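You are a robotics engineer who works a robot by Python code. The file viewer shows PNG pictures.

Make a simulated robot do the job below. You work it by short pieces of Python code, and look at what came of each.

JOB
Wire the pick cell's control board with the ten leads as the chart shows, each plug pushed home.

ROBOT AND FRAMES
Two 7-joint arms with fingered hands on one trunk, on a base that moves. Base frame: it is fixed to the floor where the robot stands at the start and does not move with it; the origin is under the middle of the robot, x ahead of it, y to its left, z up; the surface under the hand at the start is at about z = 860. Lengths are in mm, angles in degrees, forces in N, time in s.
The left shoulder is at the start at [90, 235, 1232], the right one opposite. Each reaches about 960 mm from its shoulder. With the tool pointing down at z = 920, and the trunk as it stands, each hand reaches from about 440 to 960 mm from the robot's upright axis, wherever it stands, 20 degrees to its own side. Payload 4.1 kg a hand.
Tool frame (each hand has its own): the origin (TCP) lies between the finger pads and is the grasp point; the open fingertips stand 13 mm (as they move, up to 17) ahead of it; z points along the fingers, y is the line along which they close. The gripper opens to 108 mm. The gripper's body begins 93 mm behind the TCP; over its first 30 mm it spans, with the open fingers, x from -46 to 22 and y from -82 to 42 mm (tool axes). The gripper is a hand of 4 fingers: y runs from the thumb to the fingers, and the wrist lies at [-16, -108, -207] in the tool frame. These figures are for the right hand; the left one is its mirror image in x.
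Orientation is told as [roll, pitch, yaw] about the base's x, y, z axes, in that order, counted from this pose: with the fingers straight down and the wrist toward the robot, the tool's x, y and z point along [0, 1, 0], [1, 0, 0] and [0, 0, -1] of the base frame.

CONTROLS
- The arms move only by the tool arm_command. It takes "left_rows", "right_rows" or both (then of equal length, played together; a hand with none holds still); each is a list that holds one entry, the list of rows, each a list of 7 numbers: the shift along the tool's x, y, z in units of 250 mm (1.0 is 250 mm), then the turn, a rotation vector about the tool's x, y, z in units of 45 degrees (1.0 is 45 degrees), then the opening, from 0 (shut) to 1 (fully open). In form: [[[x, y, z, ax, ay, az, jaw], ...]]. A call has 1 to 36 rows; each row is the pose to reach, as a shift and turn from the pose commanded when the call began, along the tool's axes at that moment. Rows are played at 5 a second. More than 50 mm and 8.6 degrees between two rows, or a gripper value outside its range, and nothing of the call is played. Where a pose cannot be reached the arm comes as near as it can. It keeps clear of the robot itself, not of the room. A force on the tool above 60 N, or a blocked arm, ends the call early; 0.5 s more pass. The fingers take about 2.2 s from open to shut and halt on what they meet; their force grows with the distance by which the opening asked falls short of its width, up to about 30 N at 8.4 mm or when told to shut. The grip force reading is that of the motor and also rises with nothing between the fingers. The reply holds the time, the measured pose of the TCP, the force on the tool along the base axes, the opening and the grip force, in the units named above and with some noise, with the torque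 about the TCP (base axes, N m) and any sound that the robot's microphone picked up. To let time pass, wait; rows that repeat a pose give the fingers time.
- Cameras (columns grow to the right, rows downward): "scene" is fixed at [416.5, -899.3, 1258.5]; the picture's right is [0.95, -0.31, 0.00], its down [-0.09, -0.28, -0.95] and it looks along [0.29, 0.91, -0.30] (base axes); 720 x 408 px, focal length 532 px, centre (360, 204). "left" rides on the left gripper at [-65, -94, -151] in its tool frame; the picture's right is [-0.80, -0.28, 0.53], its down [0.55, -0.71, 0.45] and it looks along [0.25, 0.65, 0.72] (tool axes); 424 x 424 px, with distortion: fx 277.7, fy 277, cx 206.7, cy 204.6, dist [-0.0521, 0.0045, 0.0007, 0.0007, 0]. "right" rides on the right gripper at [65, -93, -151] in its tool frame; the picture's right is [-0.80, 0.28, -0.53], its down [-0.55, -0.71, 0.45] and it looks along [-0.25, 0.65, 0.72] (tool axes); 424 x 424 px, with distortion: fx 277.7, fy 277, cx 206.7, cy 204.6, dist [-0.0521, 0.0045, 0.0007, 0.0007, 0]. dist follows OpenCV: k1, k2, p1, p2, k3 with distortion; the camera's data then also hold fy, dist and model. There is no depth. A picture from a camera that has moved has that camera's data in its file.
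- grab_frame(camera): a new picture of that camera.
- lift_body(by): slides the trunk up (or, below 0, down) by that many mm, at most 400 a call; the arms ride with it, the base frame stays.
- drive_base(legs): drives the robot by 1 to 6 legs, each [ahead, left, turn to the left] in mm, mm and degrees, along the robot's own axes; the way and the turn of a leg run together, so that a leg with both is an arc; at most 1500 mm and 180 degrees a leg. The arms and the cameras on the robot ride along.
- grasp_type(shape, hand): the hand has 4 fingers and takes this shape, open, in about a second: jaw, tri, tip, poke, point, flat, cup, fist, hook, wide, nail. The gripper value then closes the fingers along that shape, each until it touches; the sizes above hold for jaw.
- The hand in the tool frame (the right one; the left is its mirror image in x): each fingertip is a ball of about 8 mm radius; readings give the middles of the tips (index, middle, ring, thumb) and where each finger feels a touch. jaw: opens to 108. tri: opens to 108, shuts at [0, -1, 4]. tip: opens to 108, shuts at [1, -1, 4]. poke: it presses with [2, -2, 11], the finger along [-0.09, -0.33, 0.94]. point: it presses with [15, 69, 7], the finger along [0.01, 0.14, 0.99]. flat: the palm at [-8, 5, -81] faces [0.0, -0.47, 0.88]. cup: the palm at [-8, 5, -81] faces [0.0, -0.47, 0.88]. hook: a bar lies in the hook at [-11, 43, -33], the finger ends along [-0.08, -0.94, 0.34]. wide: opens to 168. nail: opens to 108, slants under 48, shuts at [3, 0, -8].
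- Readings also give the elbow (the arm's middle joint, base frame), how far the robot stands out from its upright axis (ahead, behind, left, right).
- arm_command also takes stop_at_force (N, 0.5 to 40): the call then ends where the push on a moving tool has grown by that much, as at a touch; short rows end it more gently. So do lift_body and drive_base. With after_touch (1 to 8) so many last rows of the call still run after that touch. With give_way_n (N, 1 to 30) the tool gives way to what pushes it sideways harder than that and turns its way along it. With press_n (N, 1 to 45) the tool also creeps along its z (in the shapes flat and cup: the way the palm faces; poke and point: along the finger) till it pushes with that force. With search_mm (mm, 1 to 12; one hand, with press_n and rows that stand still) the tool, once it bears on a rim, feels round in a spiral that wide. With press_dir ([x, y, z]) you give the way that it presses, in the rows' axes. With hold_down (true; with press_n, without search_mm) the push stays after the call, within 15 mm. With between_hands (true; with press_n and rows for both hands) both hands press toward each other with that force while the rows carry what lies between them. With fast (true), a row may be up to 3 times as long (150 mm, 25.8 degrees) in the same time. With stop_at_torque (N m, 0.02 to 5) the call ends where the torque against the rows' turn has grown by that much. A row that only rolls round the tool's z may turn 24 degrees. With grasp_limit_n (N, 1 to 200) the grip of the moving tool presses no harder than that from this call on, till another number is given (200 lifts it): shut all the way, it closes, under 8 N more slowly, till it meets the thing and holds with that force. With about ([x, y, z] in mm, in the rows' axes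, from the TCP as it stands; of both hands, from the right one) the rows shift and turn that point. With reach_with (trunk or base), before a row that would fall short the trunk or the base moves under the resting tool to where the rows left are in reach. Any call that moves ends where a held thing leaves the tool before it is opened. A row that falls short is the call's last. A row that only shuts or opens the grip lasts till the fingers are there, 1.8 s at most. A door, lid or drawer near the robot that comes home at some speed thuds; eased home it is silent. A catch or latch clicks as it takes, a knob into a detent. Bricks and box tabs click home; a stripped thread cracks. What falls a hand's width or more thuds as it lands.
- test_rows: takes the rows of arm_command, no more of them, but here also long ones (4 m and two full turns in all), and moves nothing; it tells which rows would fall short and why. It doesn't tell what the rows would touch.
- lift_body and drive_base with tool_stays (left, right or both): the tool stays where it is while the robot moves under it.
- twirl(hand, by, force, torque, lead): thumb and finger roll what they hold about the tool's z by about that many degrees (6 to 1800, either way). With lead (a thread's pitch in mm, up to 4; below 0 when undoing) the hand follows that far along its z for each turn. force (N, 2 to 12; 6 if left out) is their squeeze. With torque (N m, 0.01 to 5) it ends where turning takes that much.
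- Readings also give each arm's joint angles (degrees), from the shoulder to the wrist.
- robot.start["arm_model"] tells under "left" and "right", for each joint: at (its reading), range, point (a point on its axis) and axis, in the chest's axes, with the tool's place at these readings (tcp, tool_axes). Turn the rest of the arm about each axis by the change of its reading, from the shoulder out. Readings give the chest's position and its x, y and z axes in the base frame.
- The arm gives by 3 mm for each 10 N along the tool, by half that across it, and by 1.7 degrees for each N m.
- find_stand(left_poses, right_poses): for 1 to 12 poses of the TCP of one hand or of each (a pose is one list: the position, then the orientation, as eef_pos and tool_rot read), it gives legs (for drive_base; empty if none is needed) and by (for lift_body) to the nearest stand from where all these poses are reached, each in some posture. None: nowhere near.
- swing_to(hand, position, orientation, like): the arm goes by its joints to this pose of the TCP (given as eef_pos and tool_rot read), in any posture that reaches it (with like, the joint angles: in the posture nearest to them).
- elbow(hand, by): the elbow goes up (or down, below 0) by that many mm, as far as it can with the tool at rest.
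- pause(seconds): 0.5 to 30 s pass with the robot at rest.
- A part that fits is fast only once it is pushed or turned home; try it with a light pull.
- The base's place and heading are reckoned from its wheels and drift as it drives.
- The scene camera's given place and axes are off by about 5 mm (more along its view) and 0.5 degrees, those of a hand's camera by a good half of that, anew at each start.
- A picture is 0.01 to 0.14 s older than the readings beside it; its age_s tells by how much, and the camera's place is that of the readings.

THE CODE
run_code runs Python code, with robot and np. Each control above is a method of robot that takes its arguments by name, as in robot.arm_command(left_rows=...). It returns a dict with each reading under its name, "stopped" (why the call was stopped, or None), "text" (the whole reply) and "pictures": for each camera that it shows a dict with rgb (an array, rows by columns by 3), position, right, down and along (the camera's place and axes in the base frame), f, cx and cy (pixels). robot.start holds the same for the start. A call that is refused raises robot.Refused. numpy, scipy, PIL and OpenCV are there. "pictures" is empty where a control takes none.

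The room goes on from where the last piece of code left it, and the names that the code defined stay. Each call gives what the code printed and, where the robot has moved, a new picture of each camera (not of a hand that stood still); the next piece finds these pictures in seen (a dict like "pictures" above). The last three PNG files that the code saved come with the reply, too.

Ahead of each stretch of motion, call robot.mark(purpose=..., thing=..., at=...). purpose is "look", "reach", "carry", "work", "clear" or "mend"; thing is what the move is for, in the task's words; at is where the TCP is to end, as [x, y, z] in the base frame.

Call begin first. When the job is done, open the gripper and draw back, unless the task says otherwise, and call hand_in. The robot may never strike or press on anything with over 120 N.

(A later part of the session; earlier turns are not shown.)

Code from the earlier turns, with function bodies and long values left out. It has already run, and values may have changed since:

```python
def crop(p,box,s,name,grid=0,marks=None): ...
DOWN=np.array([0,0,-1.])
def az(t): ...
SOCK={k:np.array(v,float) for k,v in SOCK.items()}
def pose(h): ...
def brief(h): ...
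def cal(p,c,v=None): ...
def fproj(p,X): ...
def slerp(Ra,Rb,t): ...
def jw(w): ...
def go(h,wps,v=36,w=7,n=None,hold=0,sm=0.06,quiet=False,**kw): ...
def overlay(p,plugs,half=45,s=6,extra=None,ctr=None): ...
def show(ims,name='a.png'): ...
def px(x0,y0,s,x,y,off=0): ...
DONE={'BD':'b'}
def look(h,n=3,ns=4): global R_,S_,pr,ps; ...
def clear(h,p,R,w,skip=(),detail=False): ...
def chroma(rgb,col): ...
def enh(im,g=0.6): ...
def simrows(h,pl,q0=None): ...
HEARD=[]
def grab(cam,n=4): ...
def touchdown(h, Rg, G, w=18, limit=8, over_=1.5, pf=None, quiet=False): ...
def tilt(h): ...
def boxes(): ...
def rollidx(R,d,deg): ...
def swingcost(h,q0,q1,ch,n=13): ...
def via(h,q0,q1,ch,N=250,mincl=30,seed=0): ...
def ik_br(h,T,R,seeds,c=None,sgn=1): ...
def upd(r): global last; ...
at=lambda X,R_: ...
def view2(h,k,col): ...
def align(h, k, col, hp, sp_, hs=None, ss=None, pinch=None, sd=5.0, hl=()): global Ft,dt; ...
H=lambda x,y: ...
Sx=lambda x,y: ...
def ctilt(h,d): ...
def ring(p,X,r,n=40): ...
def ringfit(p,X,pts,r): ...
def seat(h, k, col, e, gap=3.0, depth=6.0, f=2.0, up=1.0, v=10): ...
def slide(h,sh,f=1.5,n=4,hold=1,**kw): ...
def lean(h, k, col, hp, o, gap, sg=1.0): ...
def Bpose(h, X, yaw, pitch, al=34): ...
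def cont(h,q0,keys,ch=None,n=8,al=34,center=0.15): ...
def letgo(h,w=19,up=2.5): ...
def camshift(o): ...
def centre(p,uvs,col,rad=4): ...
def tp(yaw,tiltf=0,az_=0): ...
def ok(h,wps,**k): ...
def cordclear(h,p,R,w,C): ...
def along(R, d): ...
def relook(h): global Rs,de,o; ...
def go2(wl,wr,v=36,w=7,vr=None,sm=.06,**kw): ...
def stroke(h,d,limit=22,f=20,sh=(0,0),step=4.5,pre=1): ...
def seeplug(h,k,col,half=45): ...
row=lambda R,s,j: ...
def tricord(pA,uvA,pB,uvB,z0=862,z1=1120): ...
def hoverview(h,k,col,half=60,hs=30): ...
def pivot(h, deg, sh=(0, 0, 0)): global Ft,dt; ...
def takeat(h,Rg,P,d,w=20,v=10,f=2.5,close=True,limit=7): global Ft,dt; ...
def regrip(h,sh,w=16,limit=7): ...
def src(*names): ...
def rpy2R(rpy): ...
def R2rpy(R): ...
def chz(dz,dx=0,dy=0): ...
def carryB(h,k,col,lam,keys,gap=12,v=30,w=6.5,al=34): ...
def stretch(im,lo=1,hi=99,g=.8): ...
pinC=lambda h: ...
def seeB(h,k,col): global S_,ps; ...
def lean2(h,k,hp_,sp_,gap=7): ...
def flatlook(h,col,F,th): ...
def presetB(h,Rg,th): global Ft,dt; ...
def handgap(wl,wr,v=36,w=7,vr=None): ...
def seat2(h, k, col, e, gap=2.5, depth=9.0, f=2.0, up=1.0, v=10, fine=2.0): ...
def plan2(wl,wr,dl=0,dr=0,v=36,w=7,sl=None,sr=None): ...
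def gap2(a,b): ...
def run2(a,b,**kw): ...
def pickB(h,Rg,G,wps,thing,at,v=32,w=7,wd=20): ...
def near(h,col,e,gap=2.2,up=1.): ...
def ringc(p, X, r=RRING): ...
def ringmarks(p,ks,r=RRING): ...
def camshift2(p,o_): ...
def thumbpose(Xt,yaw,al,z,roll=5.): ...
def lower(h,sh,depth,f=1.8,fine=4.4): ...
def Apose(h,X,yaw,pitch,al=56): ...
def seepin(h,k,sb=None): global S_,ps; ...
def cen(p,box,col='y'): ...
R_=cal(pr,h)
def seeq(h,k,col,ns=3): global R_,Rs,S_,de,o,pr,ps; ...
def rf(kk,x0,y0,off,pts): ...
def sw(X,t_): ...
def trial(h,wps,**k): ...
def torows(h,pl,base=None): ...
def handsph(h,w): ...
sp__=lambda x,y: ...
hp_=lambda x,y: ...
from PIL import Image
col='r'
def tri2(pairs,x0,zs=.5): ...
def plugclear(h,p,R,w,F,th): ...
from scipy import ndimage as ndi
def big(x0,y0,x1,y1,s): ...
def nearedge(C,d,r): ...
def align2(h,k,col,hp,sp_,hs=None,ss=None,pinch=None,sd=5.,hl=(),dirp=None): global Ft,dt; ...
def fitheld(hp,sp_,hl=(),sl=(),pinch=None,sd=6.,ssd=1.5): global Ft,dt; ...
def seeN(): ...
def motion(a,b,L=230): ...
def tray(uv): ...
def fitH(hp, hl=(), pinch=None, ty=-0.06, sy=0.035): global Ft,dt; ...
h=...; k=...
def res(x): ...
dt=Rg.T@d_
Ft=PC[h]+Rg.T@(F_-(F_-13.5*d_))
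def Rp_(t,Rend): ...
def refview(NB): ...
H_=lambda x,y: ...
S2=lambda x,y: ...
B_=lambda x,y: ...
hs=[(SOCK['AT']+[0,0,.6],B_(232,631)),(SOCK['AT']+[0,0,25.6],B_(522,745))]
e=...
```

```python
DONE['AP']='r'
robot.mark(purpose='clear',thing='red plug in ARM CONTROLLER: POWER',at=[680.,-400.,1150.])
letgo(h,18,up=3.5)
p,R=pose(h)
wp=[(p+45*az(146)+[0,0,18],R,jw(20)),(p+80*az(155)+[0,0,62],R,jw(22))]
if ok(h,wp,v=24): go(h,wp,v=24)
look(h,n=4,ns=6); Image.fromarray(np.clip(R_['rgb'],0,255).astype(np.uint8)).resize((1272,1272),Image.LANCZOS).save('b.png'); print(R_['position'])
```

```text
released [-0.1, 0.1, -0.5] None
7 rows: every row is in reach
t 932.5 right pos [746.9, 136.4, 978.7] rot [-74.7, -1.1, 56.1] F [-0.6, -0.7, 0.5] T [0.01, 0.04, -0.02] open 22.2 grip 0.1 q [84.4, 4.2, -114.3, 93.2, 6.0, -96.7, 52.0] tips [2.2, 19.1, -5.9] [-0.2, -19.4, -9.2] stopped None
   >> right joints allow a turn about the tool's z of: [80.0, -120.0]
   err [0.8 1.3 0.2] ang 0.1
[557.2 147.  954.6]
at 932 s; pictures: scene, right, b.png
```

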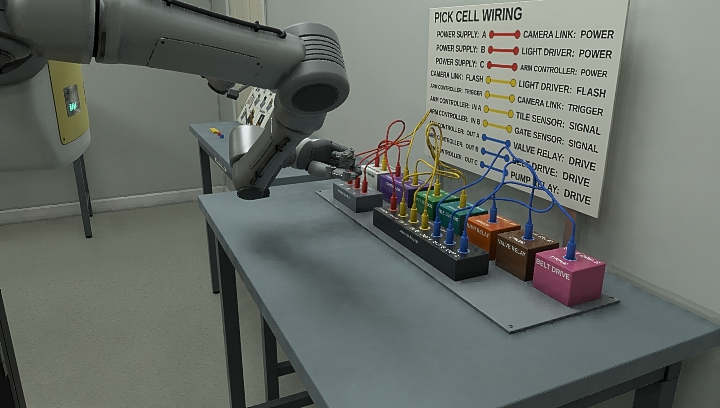

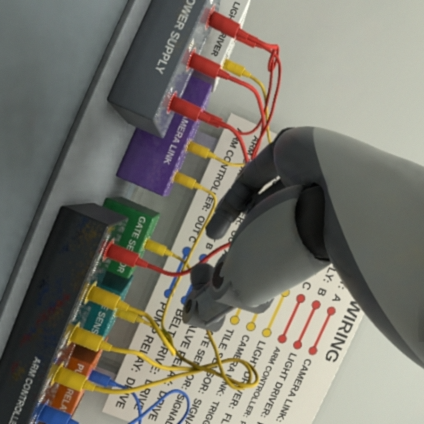

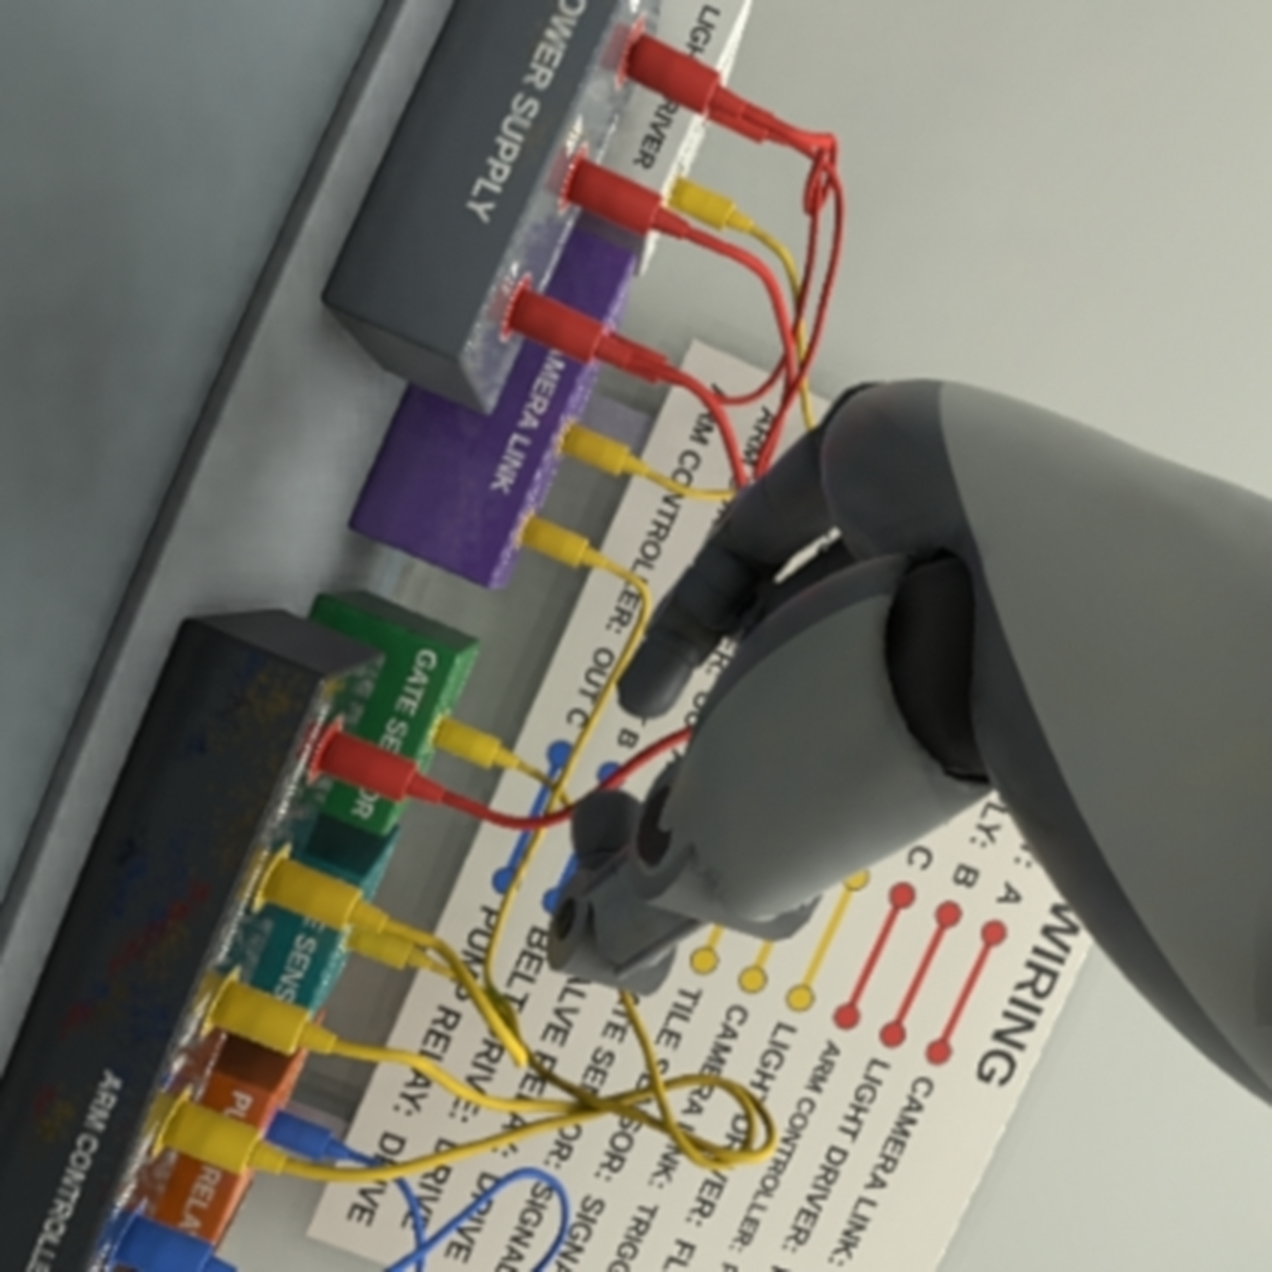

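```python
P=[(SOCK[a]+[0,0,.6],DOWN,DONE[a]) for a in ('CF','CT','GS','LF')]
im1=enh(overlay(R_,P,half=28,s=16,ctr=(SOCK['CF']+SOCK['CT'])/2+[0,0,14]))
u=fproj(R_,(SOCK['CF']+SOCK['CT'])/2+[0,0,14])[0].astype(int)
im2=enh(crop(R_,(u[0]-28,u[1]-28,u[0]+28,u[1]+28),16,'c.png'))
show([im1,im2])
# profile of the yellow width along each plug's axis
m=chroma(R_['rgb'],'y')
for a in ('CF','CT','GS','LF'):
    v=SOCK[a]-R_['position']; lat_=np.cross(v,[0,0,1.]); lat_/=np.linalg.norm(lat_); zs=np.arange(14,36,.5); ls=np.arange(-11,11.01,.25)
    w=[]
    for z in zs:
        U=fproj(R_,SOCK[a]+[0,0,z]+ls[:,None]*lat_); w.append(ndi.map_coordinates(m,[U[:,1],U[:,0]],order=1).sum()*.25)
    w=np.array(w); hi,lo=w[:10].mean(),w[(zs>=31)&(zs<=33)].mean(); i=np.argmax((w<(hi+lo)/2)&(zs>20)); z50=zs[i-1]+.5*(w[i-1]-(hi+lo)/2)/(w[i-1]-w[i]); print(a,'shoulder height %.2f'%z50,'w %.1f %.1f'%(hi,lo))
```

```text
CF shoulder height 27.68 w 12.5 6.6
CT shoulder height 27.88 w 13.3 6.8
GS shoulder height 27.48 w 13.7 7.5
LF shoulder height 25.39 w 12.1 5.8
at 932 s; pictures: c.png, a.png
```

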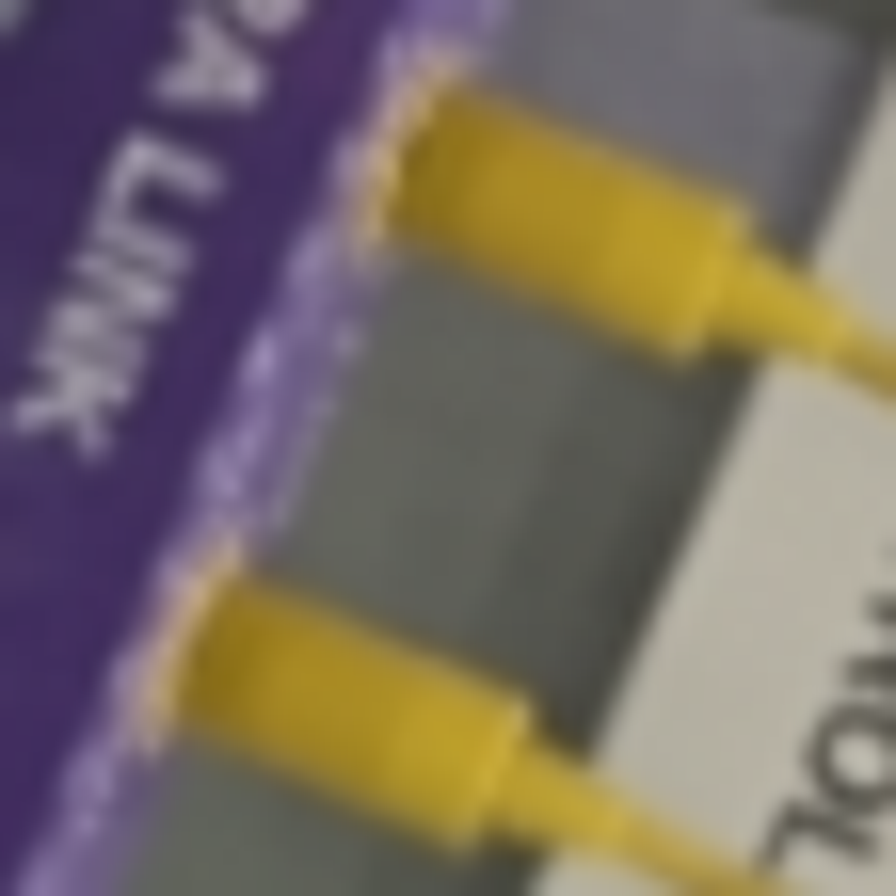

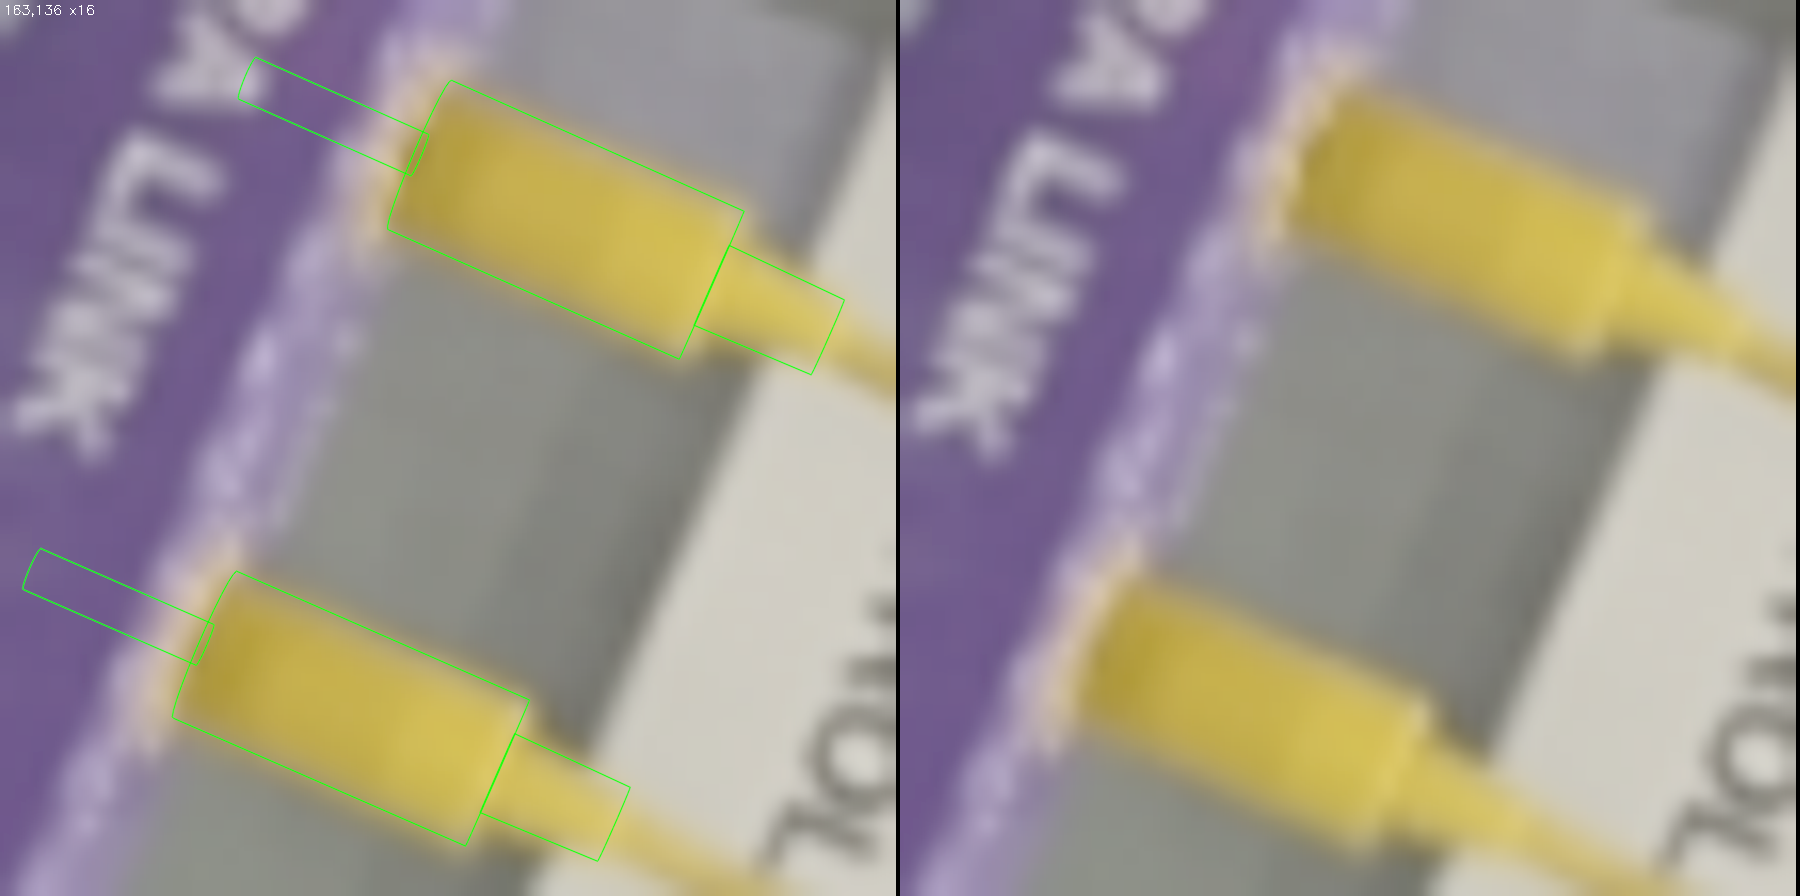

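```python
p,R=pose('right'); Rp=rpy2R([0,0,20]); Pe=np.array([670,-390,1150.])
wr=[((705,60,1030),slerp(R,Rp,.15),jw(30)),((690,-140,1095),slerp(R,Rp,.55),jw(70)),(Pe,Rp,1.)]
pL,RL_=pose('left'); wl=[(pL+[-15,15,25],RL_,1.)]
a,b=plan2(wl,wr); print([clear('right',x[0],x[1],20) for x in b]); simrows('right',b)
robot.mark(purpose='clear',thing='control board',at=[float(x) for x in Pe])
run2(a,b)
ps=grab('scene',10); S_=cal(ps,'scene')
Image.fromarray(enh(crop(S_,(320,100,620,310),6,'c.png'))).save('a.png')
prr=grab('right',3); Image.fromarray(np.clip(prr['rgb'],0,255).astype(np.uint8)).crop((0,0,240,240)).resize((1200,1200),Image.LANCZOS).save('b.png')
pll=grab('left',3); Image.fromarray(np.clip(pll['rgb'],0,255).astype(np.uint8)).crop((130,0,400,270)).rotate(-90).resize((1080,1080),Image.LANCZOS).save('c.png')
```

```text
[66.6, 67.8, 79.7, 95.1, 109.4, 121.9, 133.9, 145.2, 156.7, 168.0, 178.4, 189.9, 206.9, 228.6, 253.8, 280.3, 286.4, 288.5]
sim: q [78, 104, -79, 131, 82, -44, 32] worst 24 minmarg 2 arm 137 maxstep 12 elbow [ 268. -594. 1401.]
18 rows every row is in reach
t 937.5 left pos [694.5, 442.7, 1084.3] rot [45.0, -0.1, -50.2] F [-0.1, 0.2, 1.2] T [0.03, 0.02, 0.04] open 103.6 grip 0.0 q [83.9, 104.8, -115.8, 129.7, -1.3, -26.5, 43.8] tips [-0.4, 57.6, 4.3] [7.2, -61.1, 1.9] stopped None
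   >> left joints allow a turn about the tool's z of: [10.0, -100.0]
   >> right joints allow a turn about the tool's z of: [130.0, -200.0]
t 937.5 right pos [669.9, -392.7, 1148.0] rot [0.1, -0.2, 20.1] F [0.4, -1.1, 0.6] T [0.03, 0.0, -0.01] open 104.6 grip 0.0 q [22.2, 91.1, -11.4, 129.3, 80.7, -62.7, 29.3] tips [0.8, 61.0, 2.8] [-6.5, -60.3, 2.3] stopped None
   >> left joints allow a turn about the tool's z of: [10.0, -100.0]
   >> right joints allow a turn about the tool's z of: [130.0, -200.0]
at 938 s; pictures: scene, right, left, a.png, b.png, c.png
```

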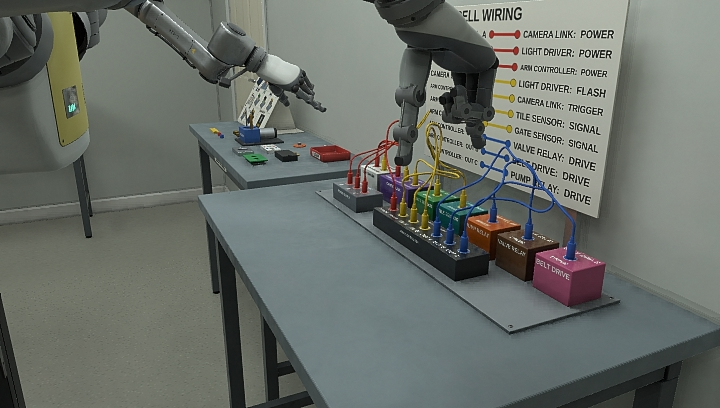

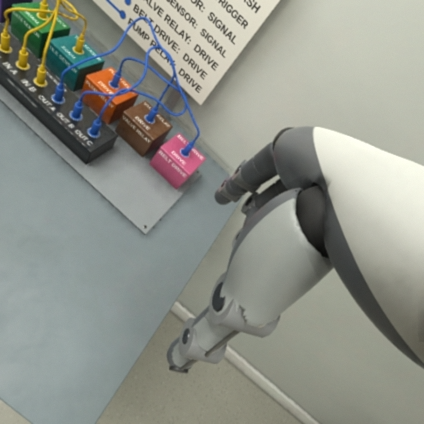

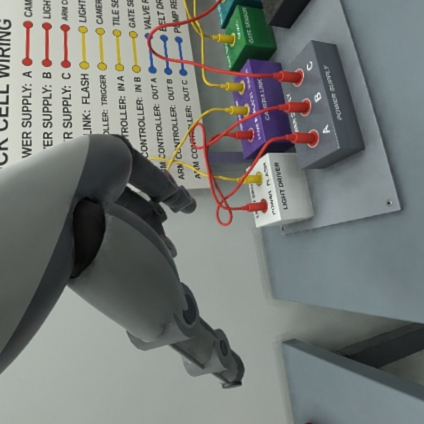

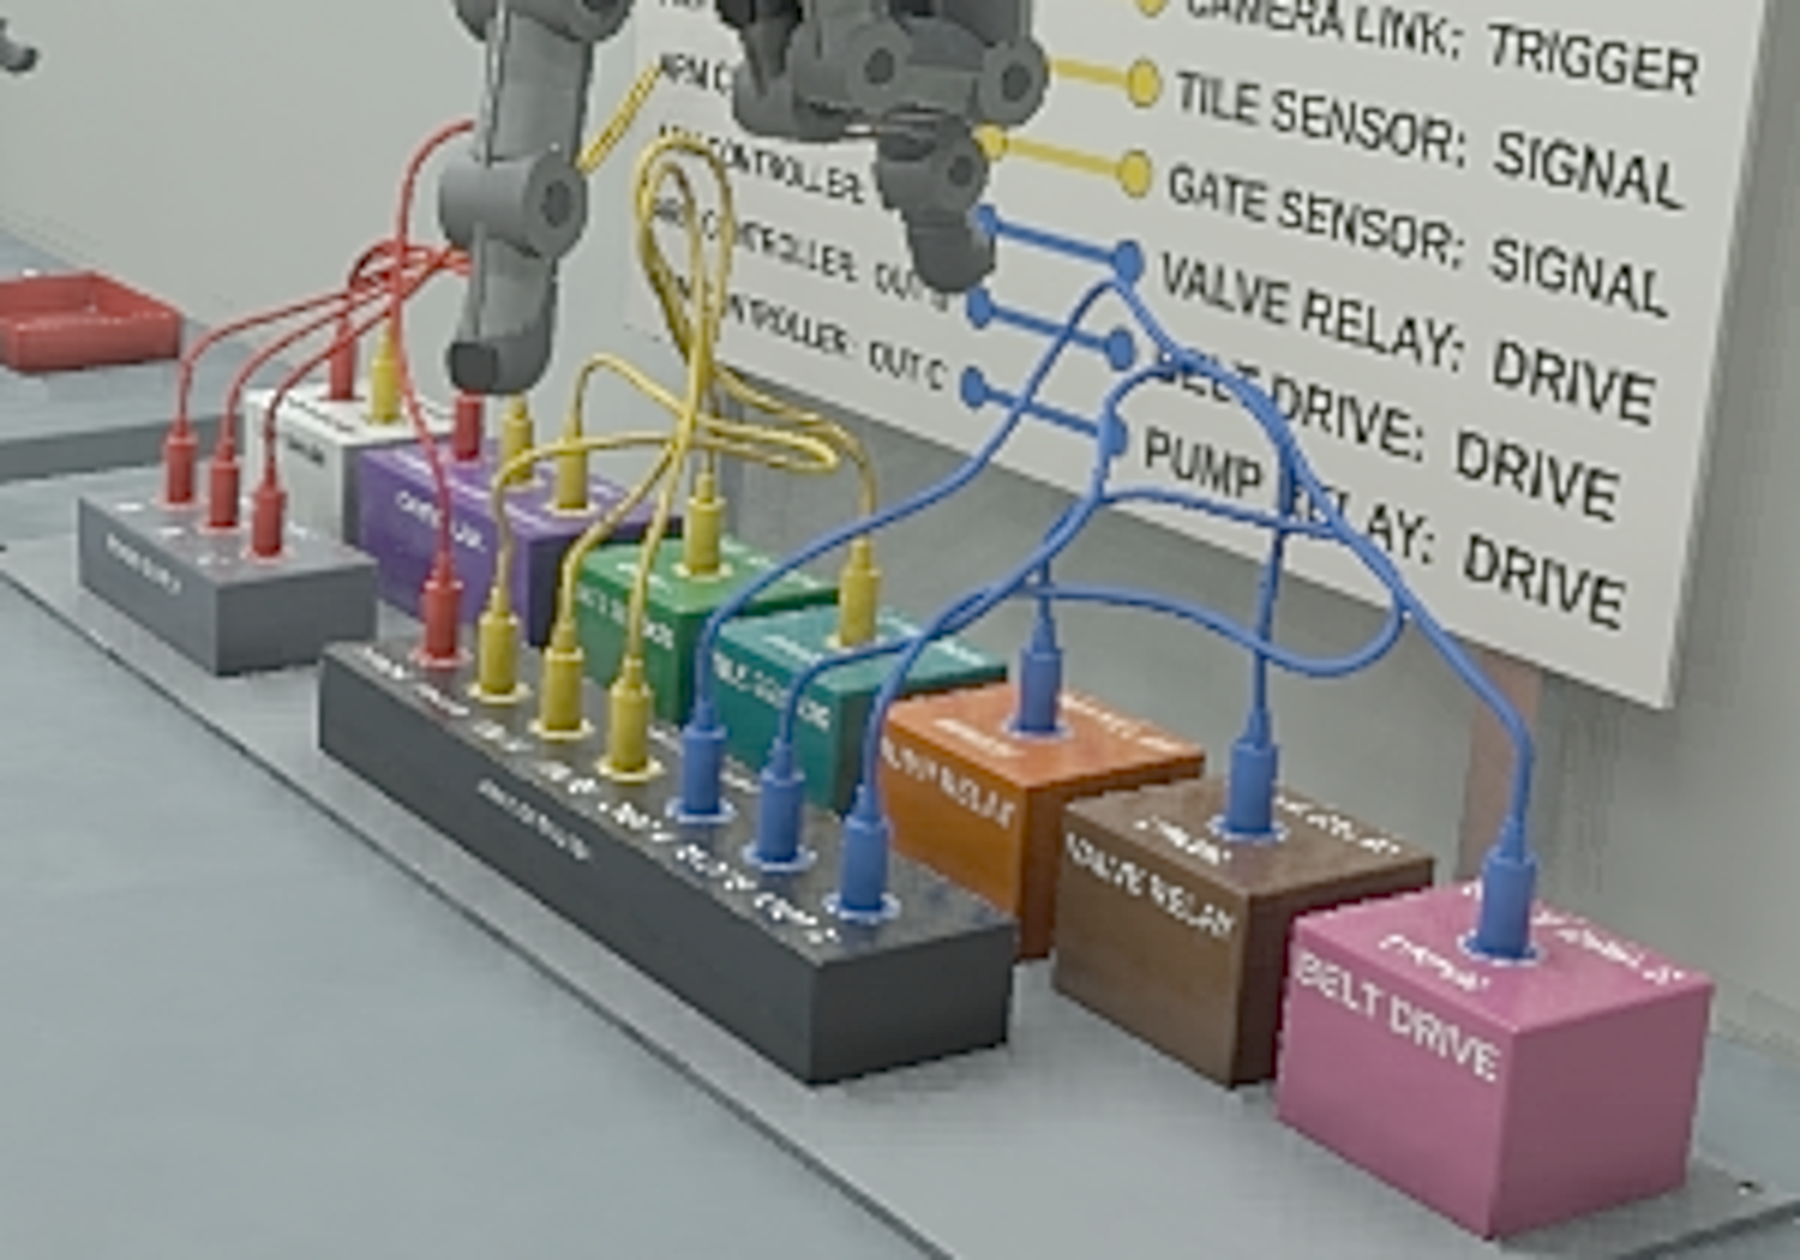

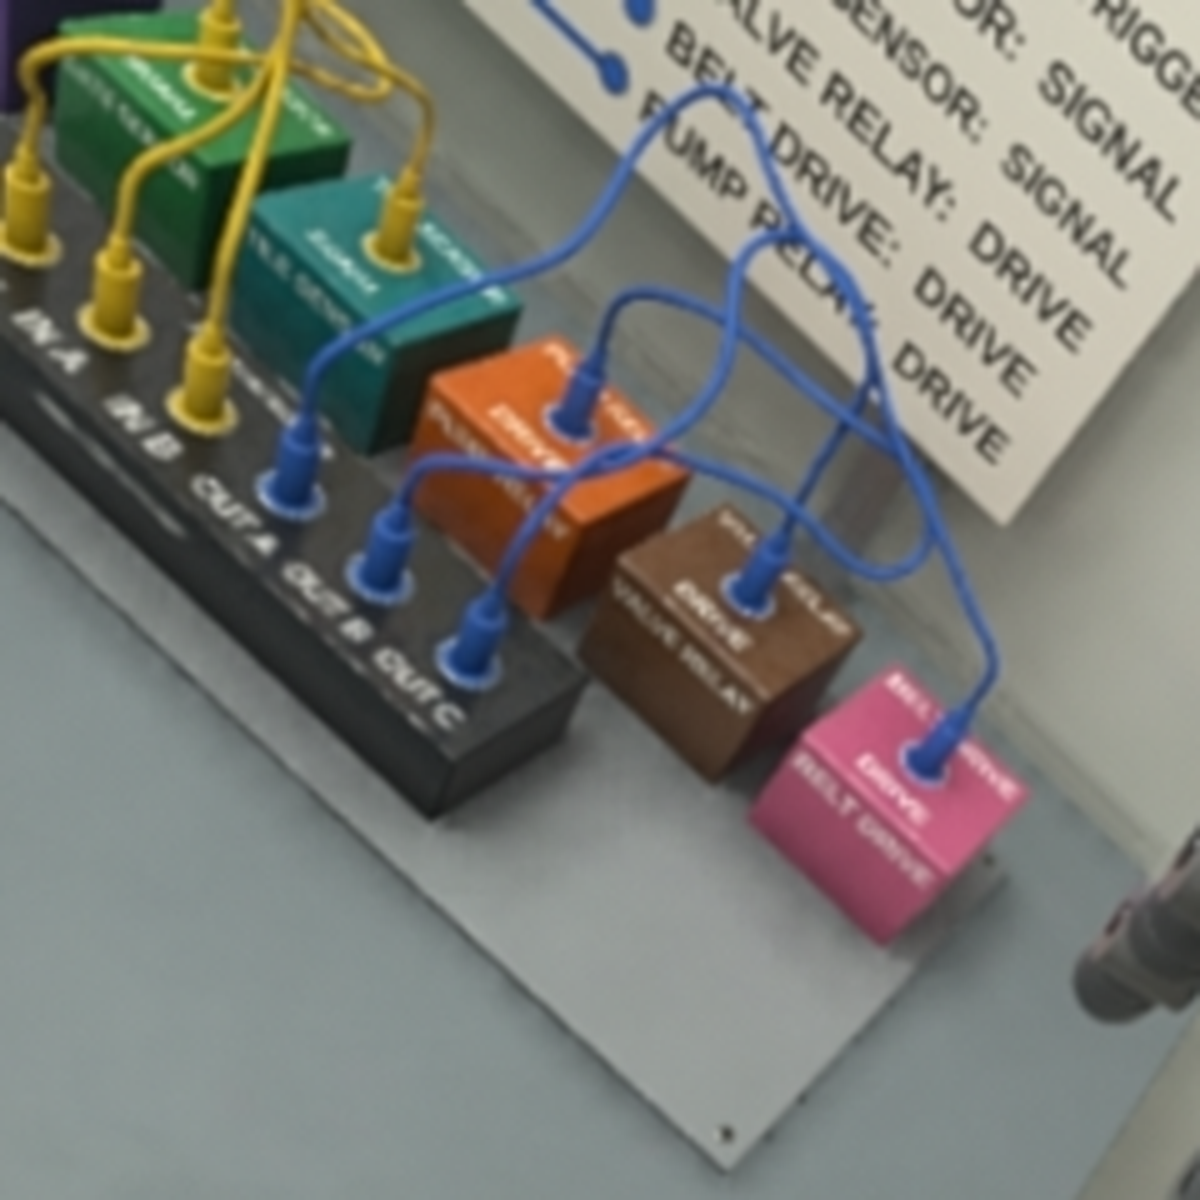

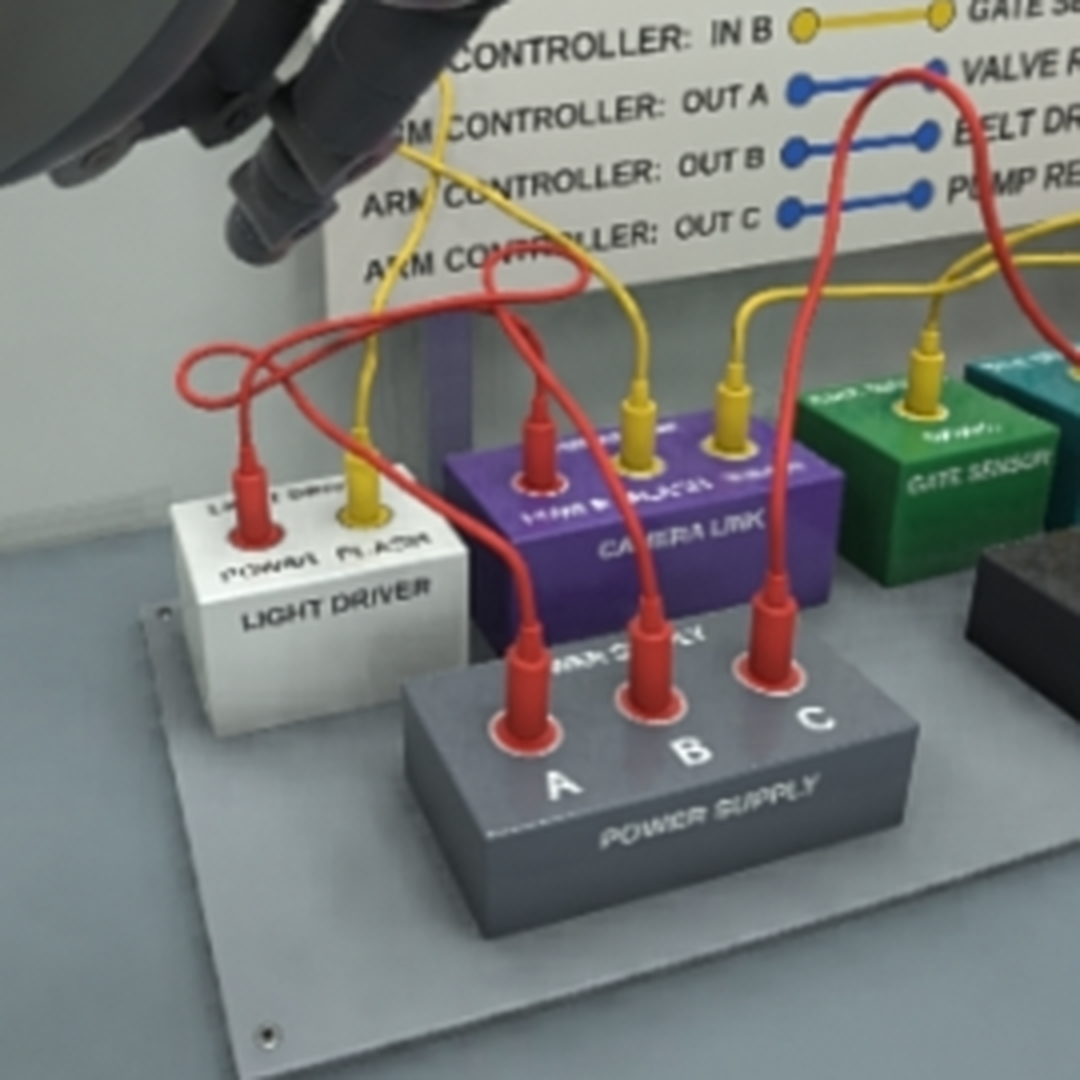

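```python
P=[(SOCK[a]+[0,0,.6],DOWN,DONE[a]) for a in DONE]; print(len(DONE),sorted(DONE))
Image.fromarray(enh(overlay(S_,P,half=70,s=9,ctr=(SOCK['AOC']+SOCK['VR'])/2+[30,-10,20]))).save('a.png')
Image.fromarray(enh(overlay(S_,P,half=58,s=11,ctr=(SOCK['AP']+SOCK['CT'])/2+[0,0,20]))).save('b.png')
print(HEARD[-6:])
```

```text
20 ['AIA', 'AIB', 'AOA', 'AOB', 'AOC', 'AP', 'AT', 'BD', 'CF', 'CP', 'CT', 'GS', 'LF', 'LP', 'PA', 'PB', 'PC', 'PR', 'TS', 'VR']
[(700.5, 'heard: snap'), (722.6, 'heard: thud'), (776.5, 'heard: snap'), (836.3, 'heard: snap'), (905.5, 'heard: snap'), (928.7, 'heard: snap')]
at 938 s; pictures: a.png, b.png
```

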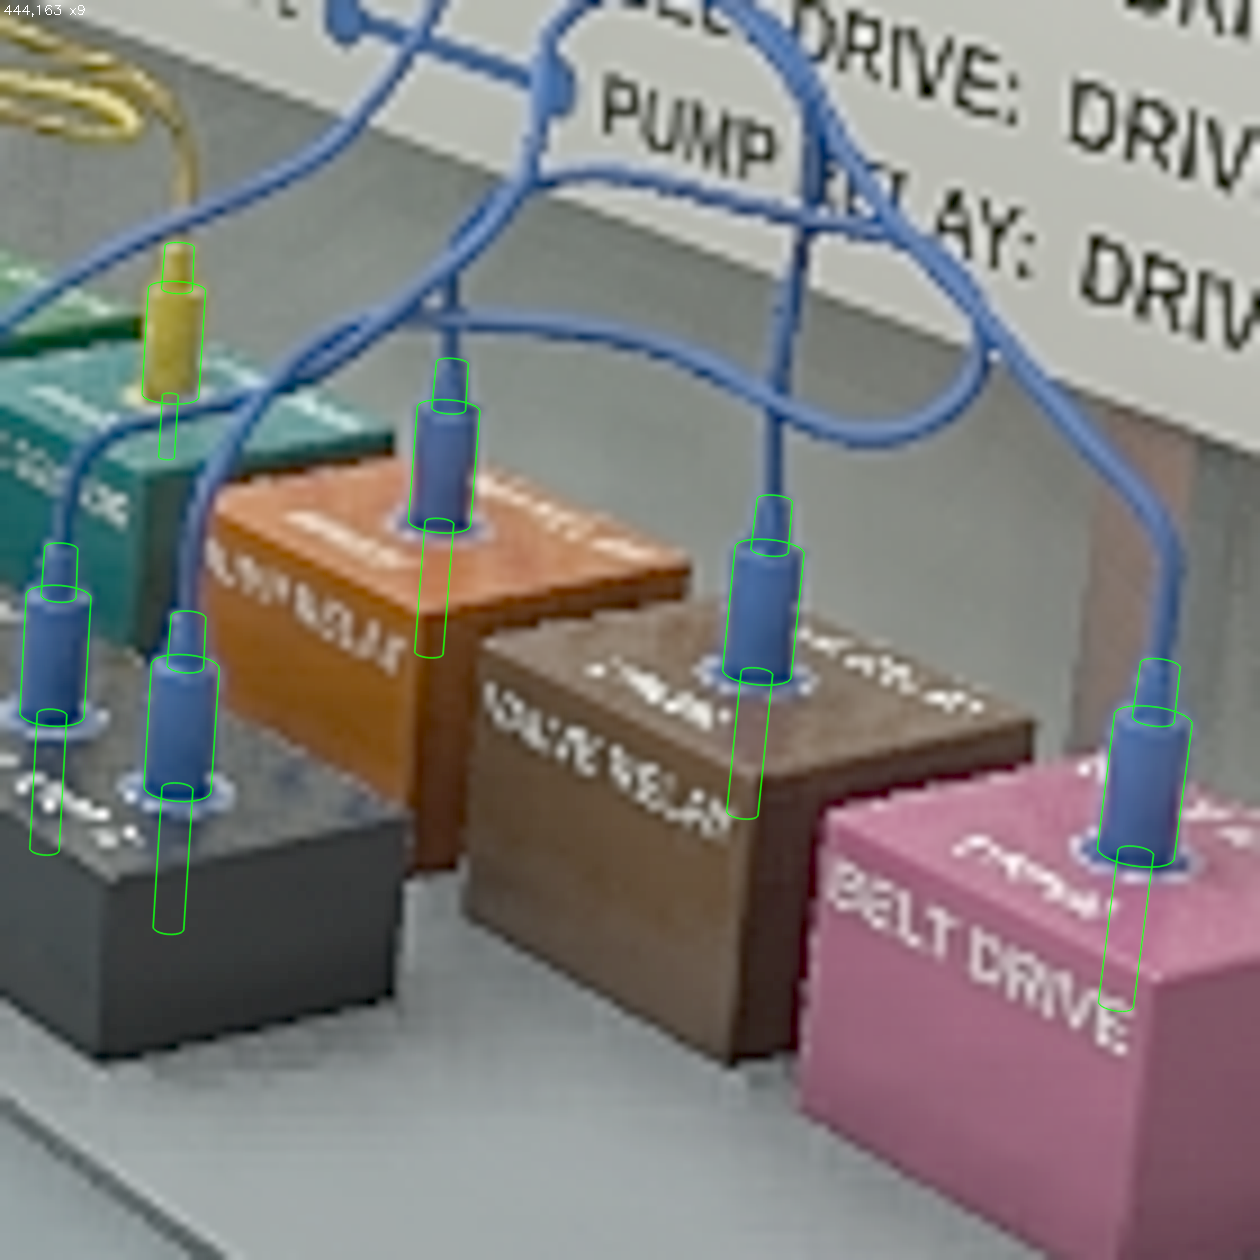

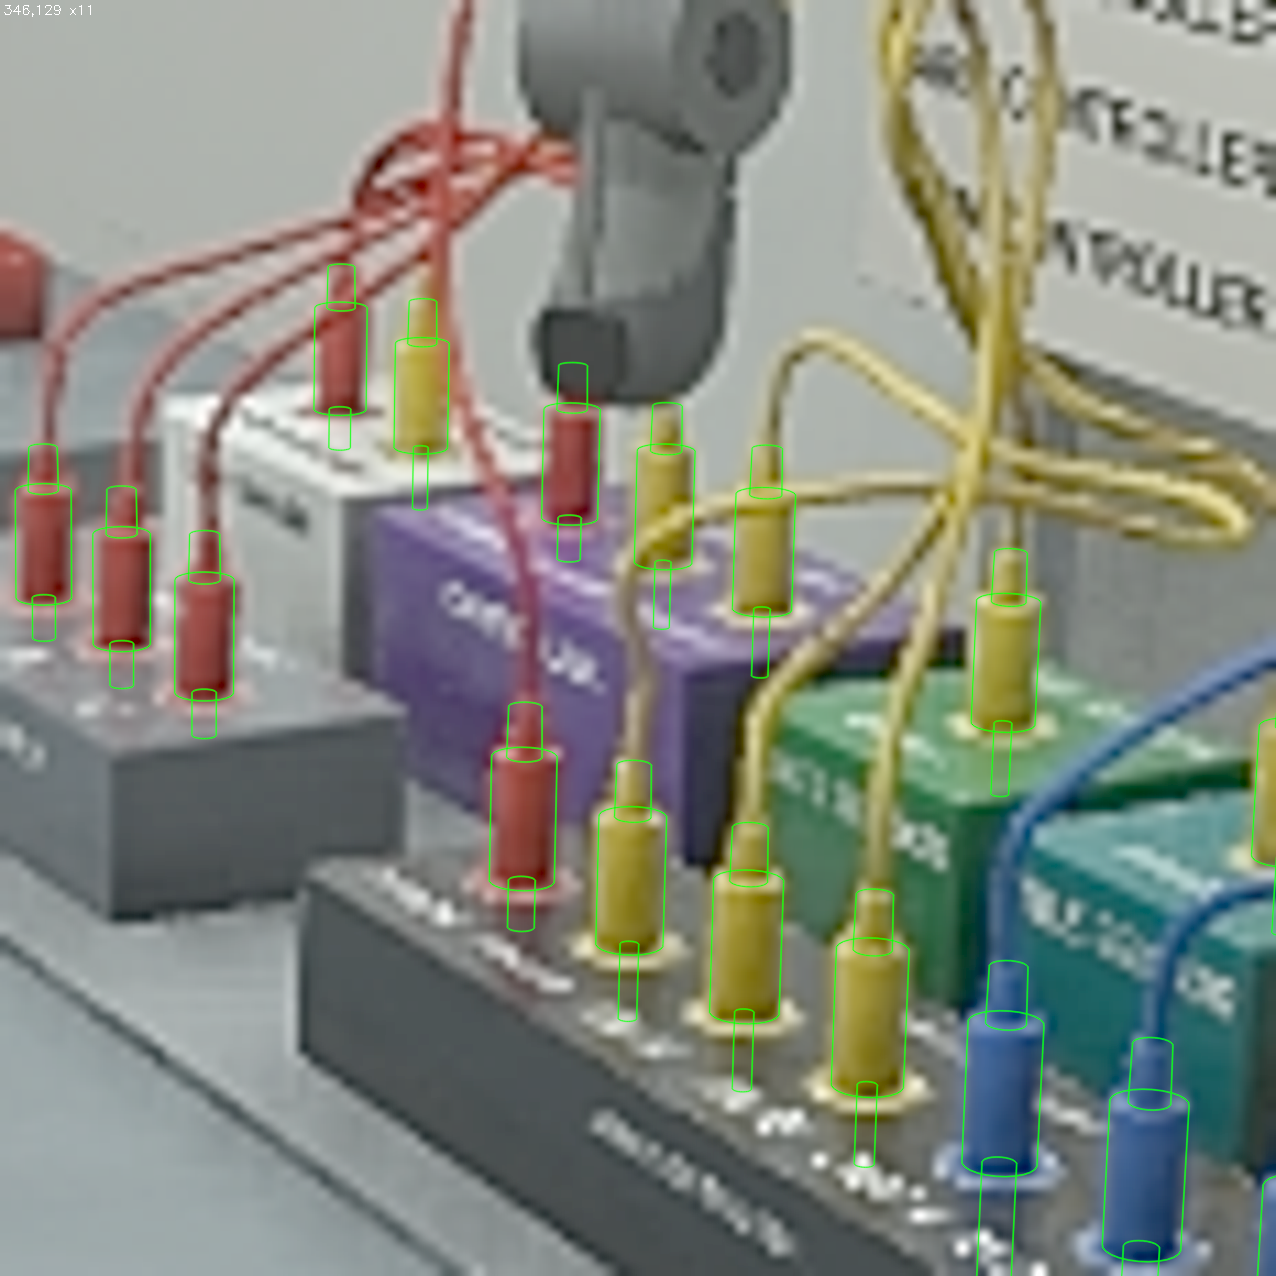

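Request:
hand_in()

```text
Handed in.
```

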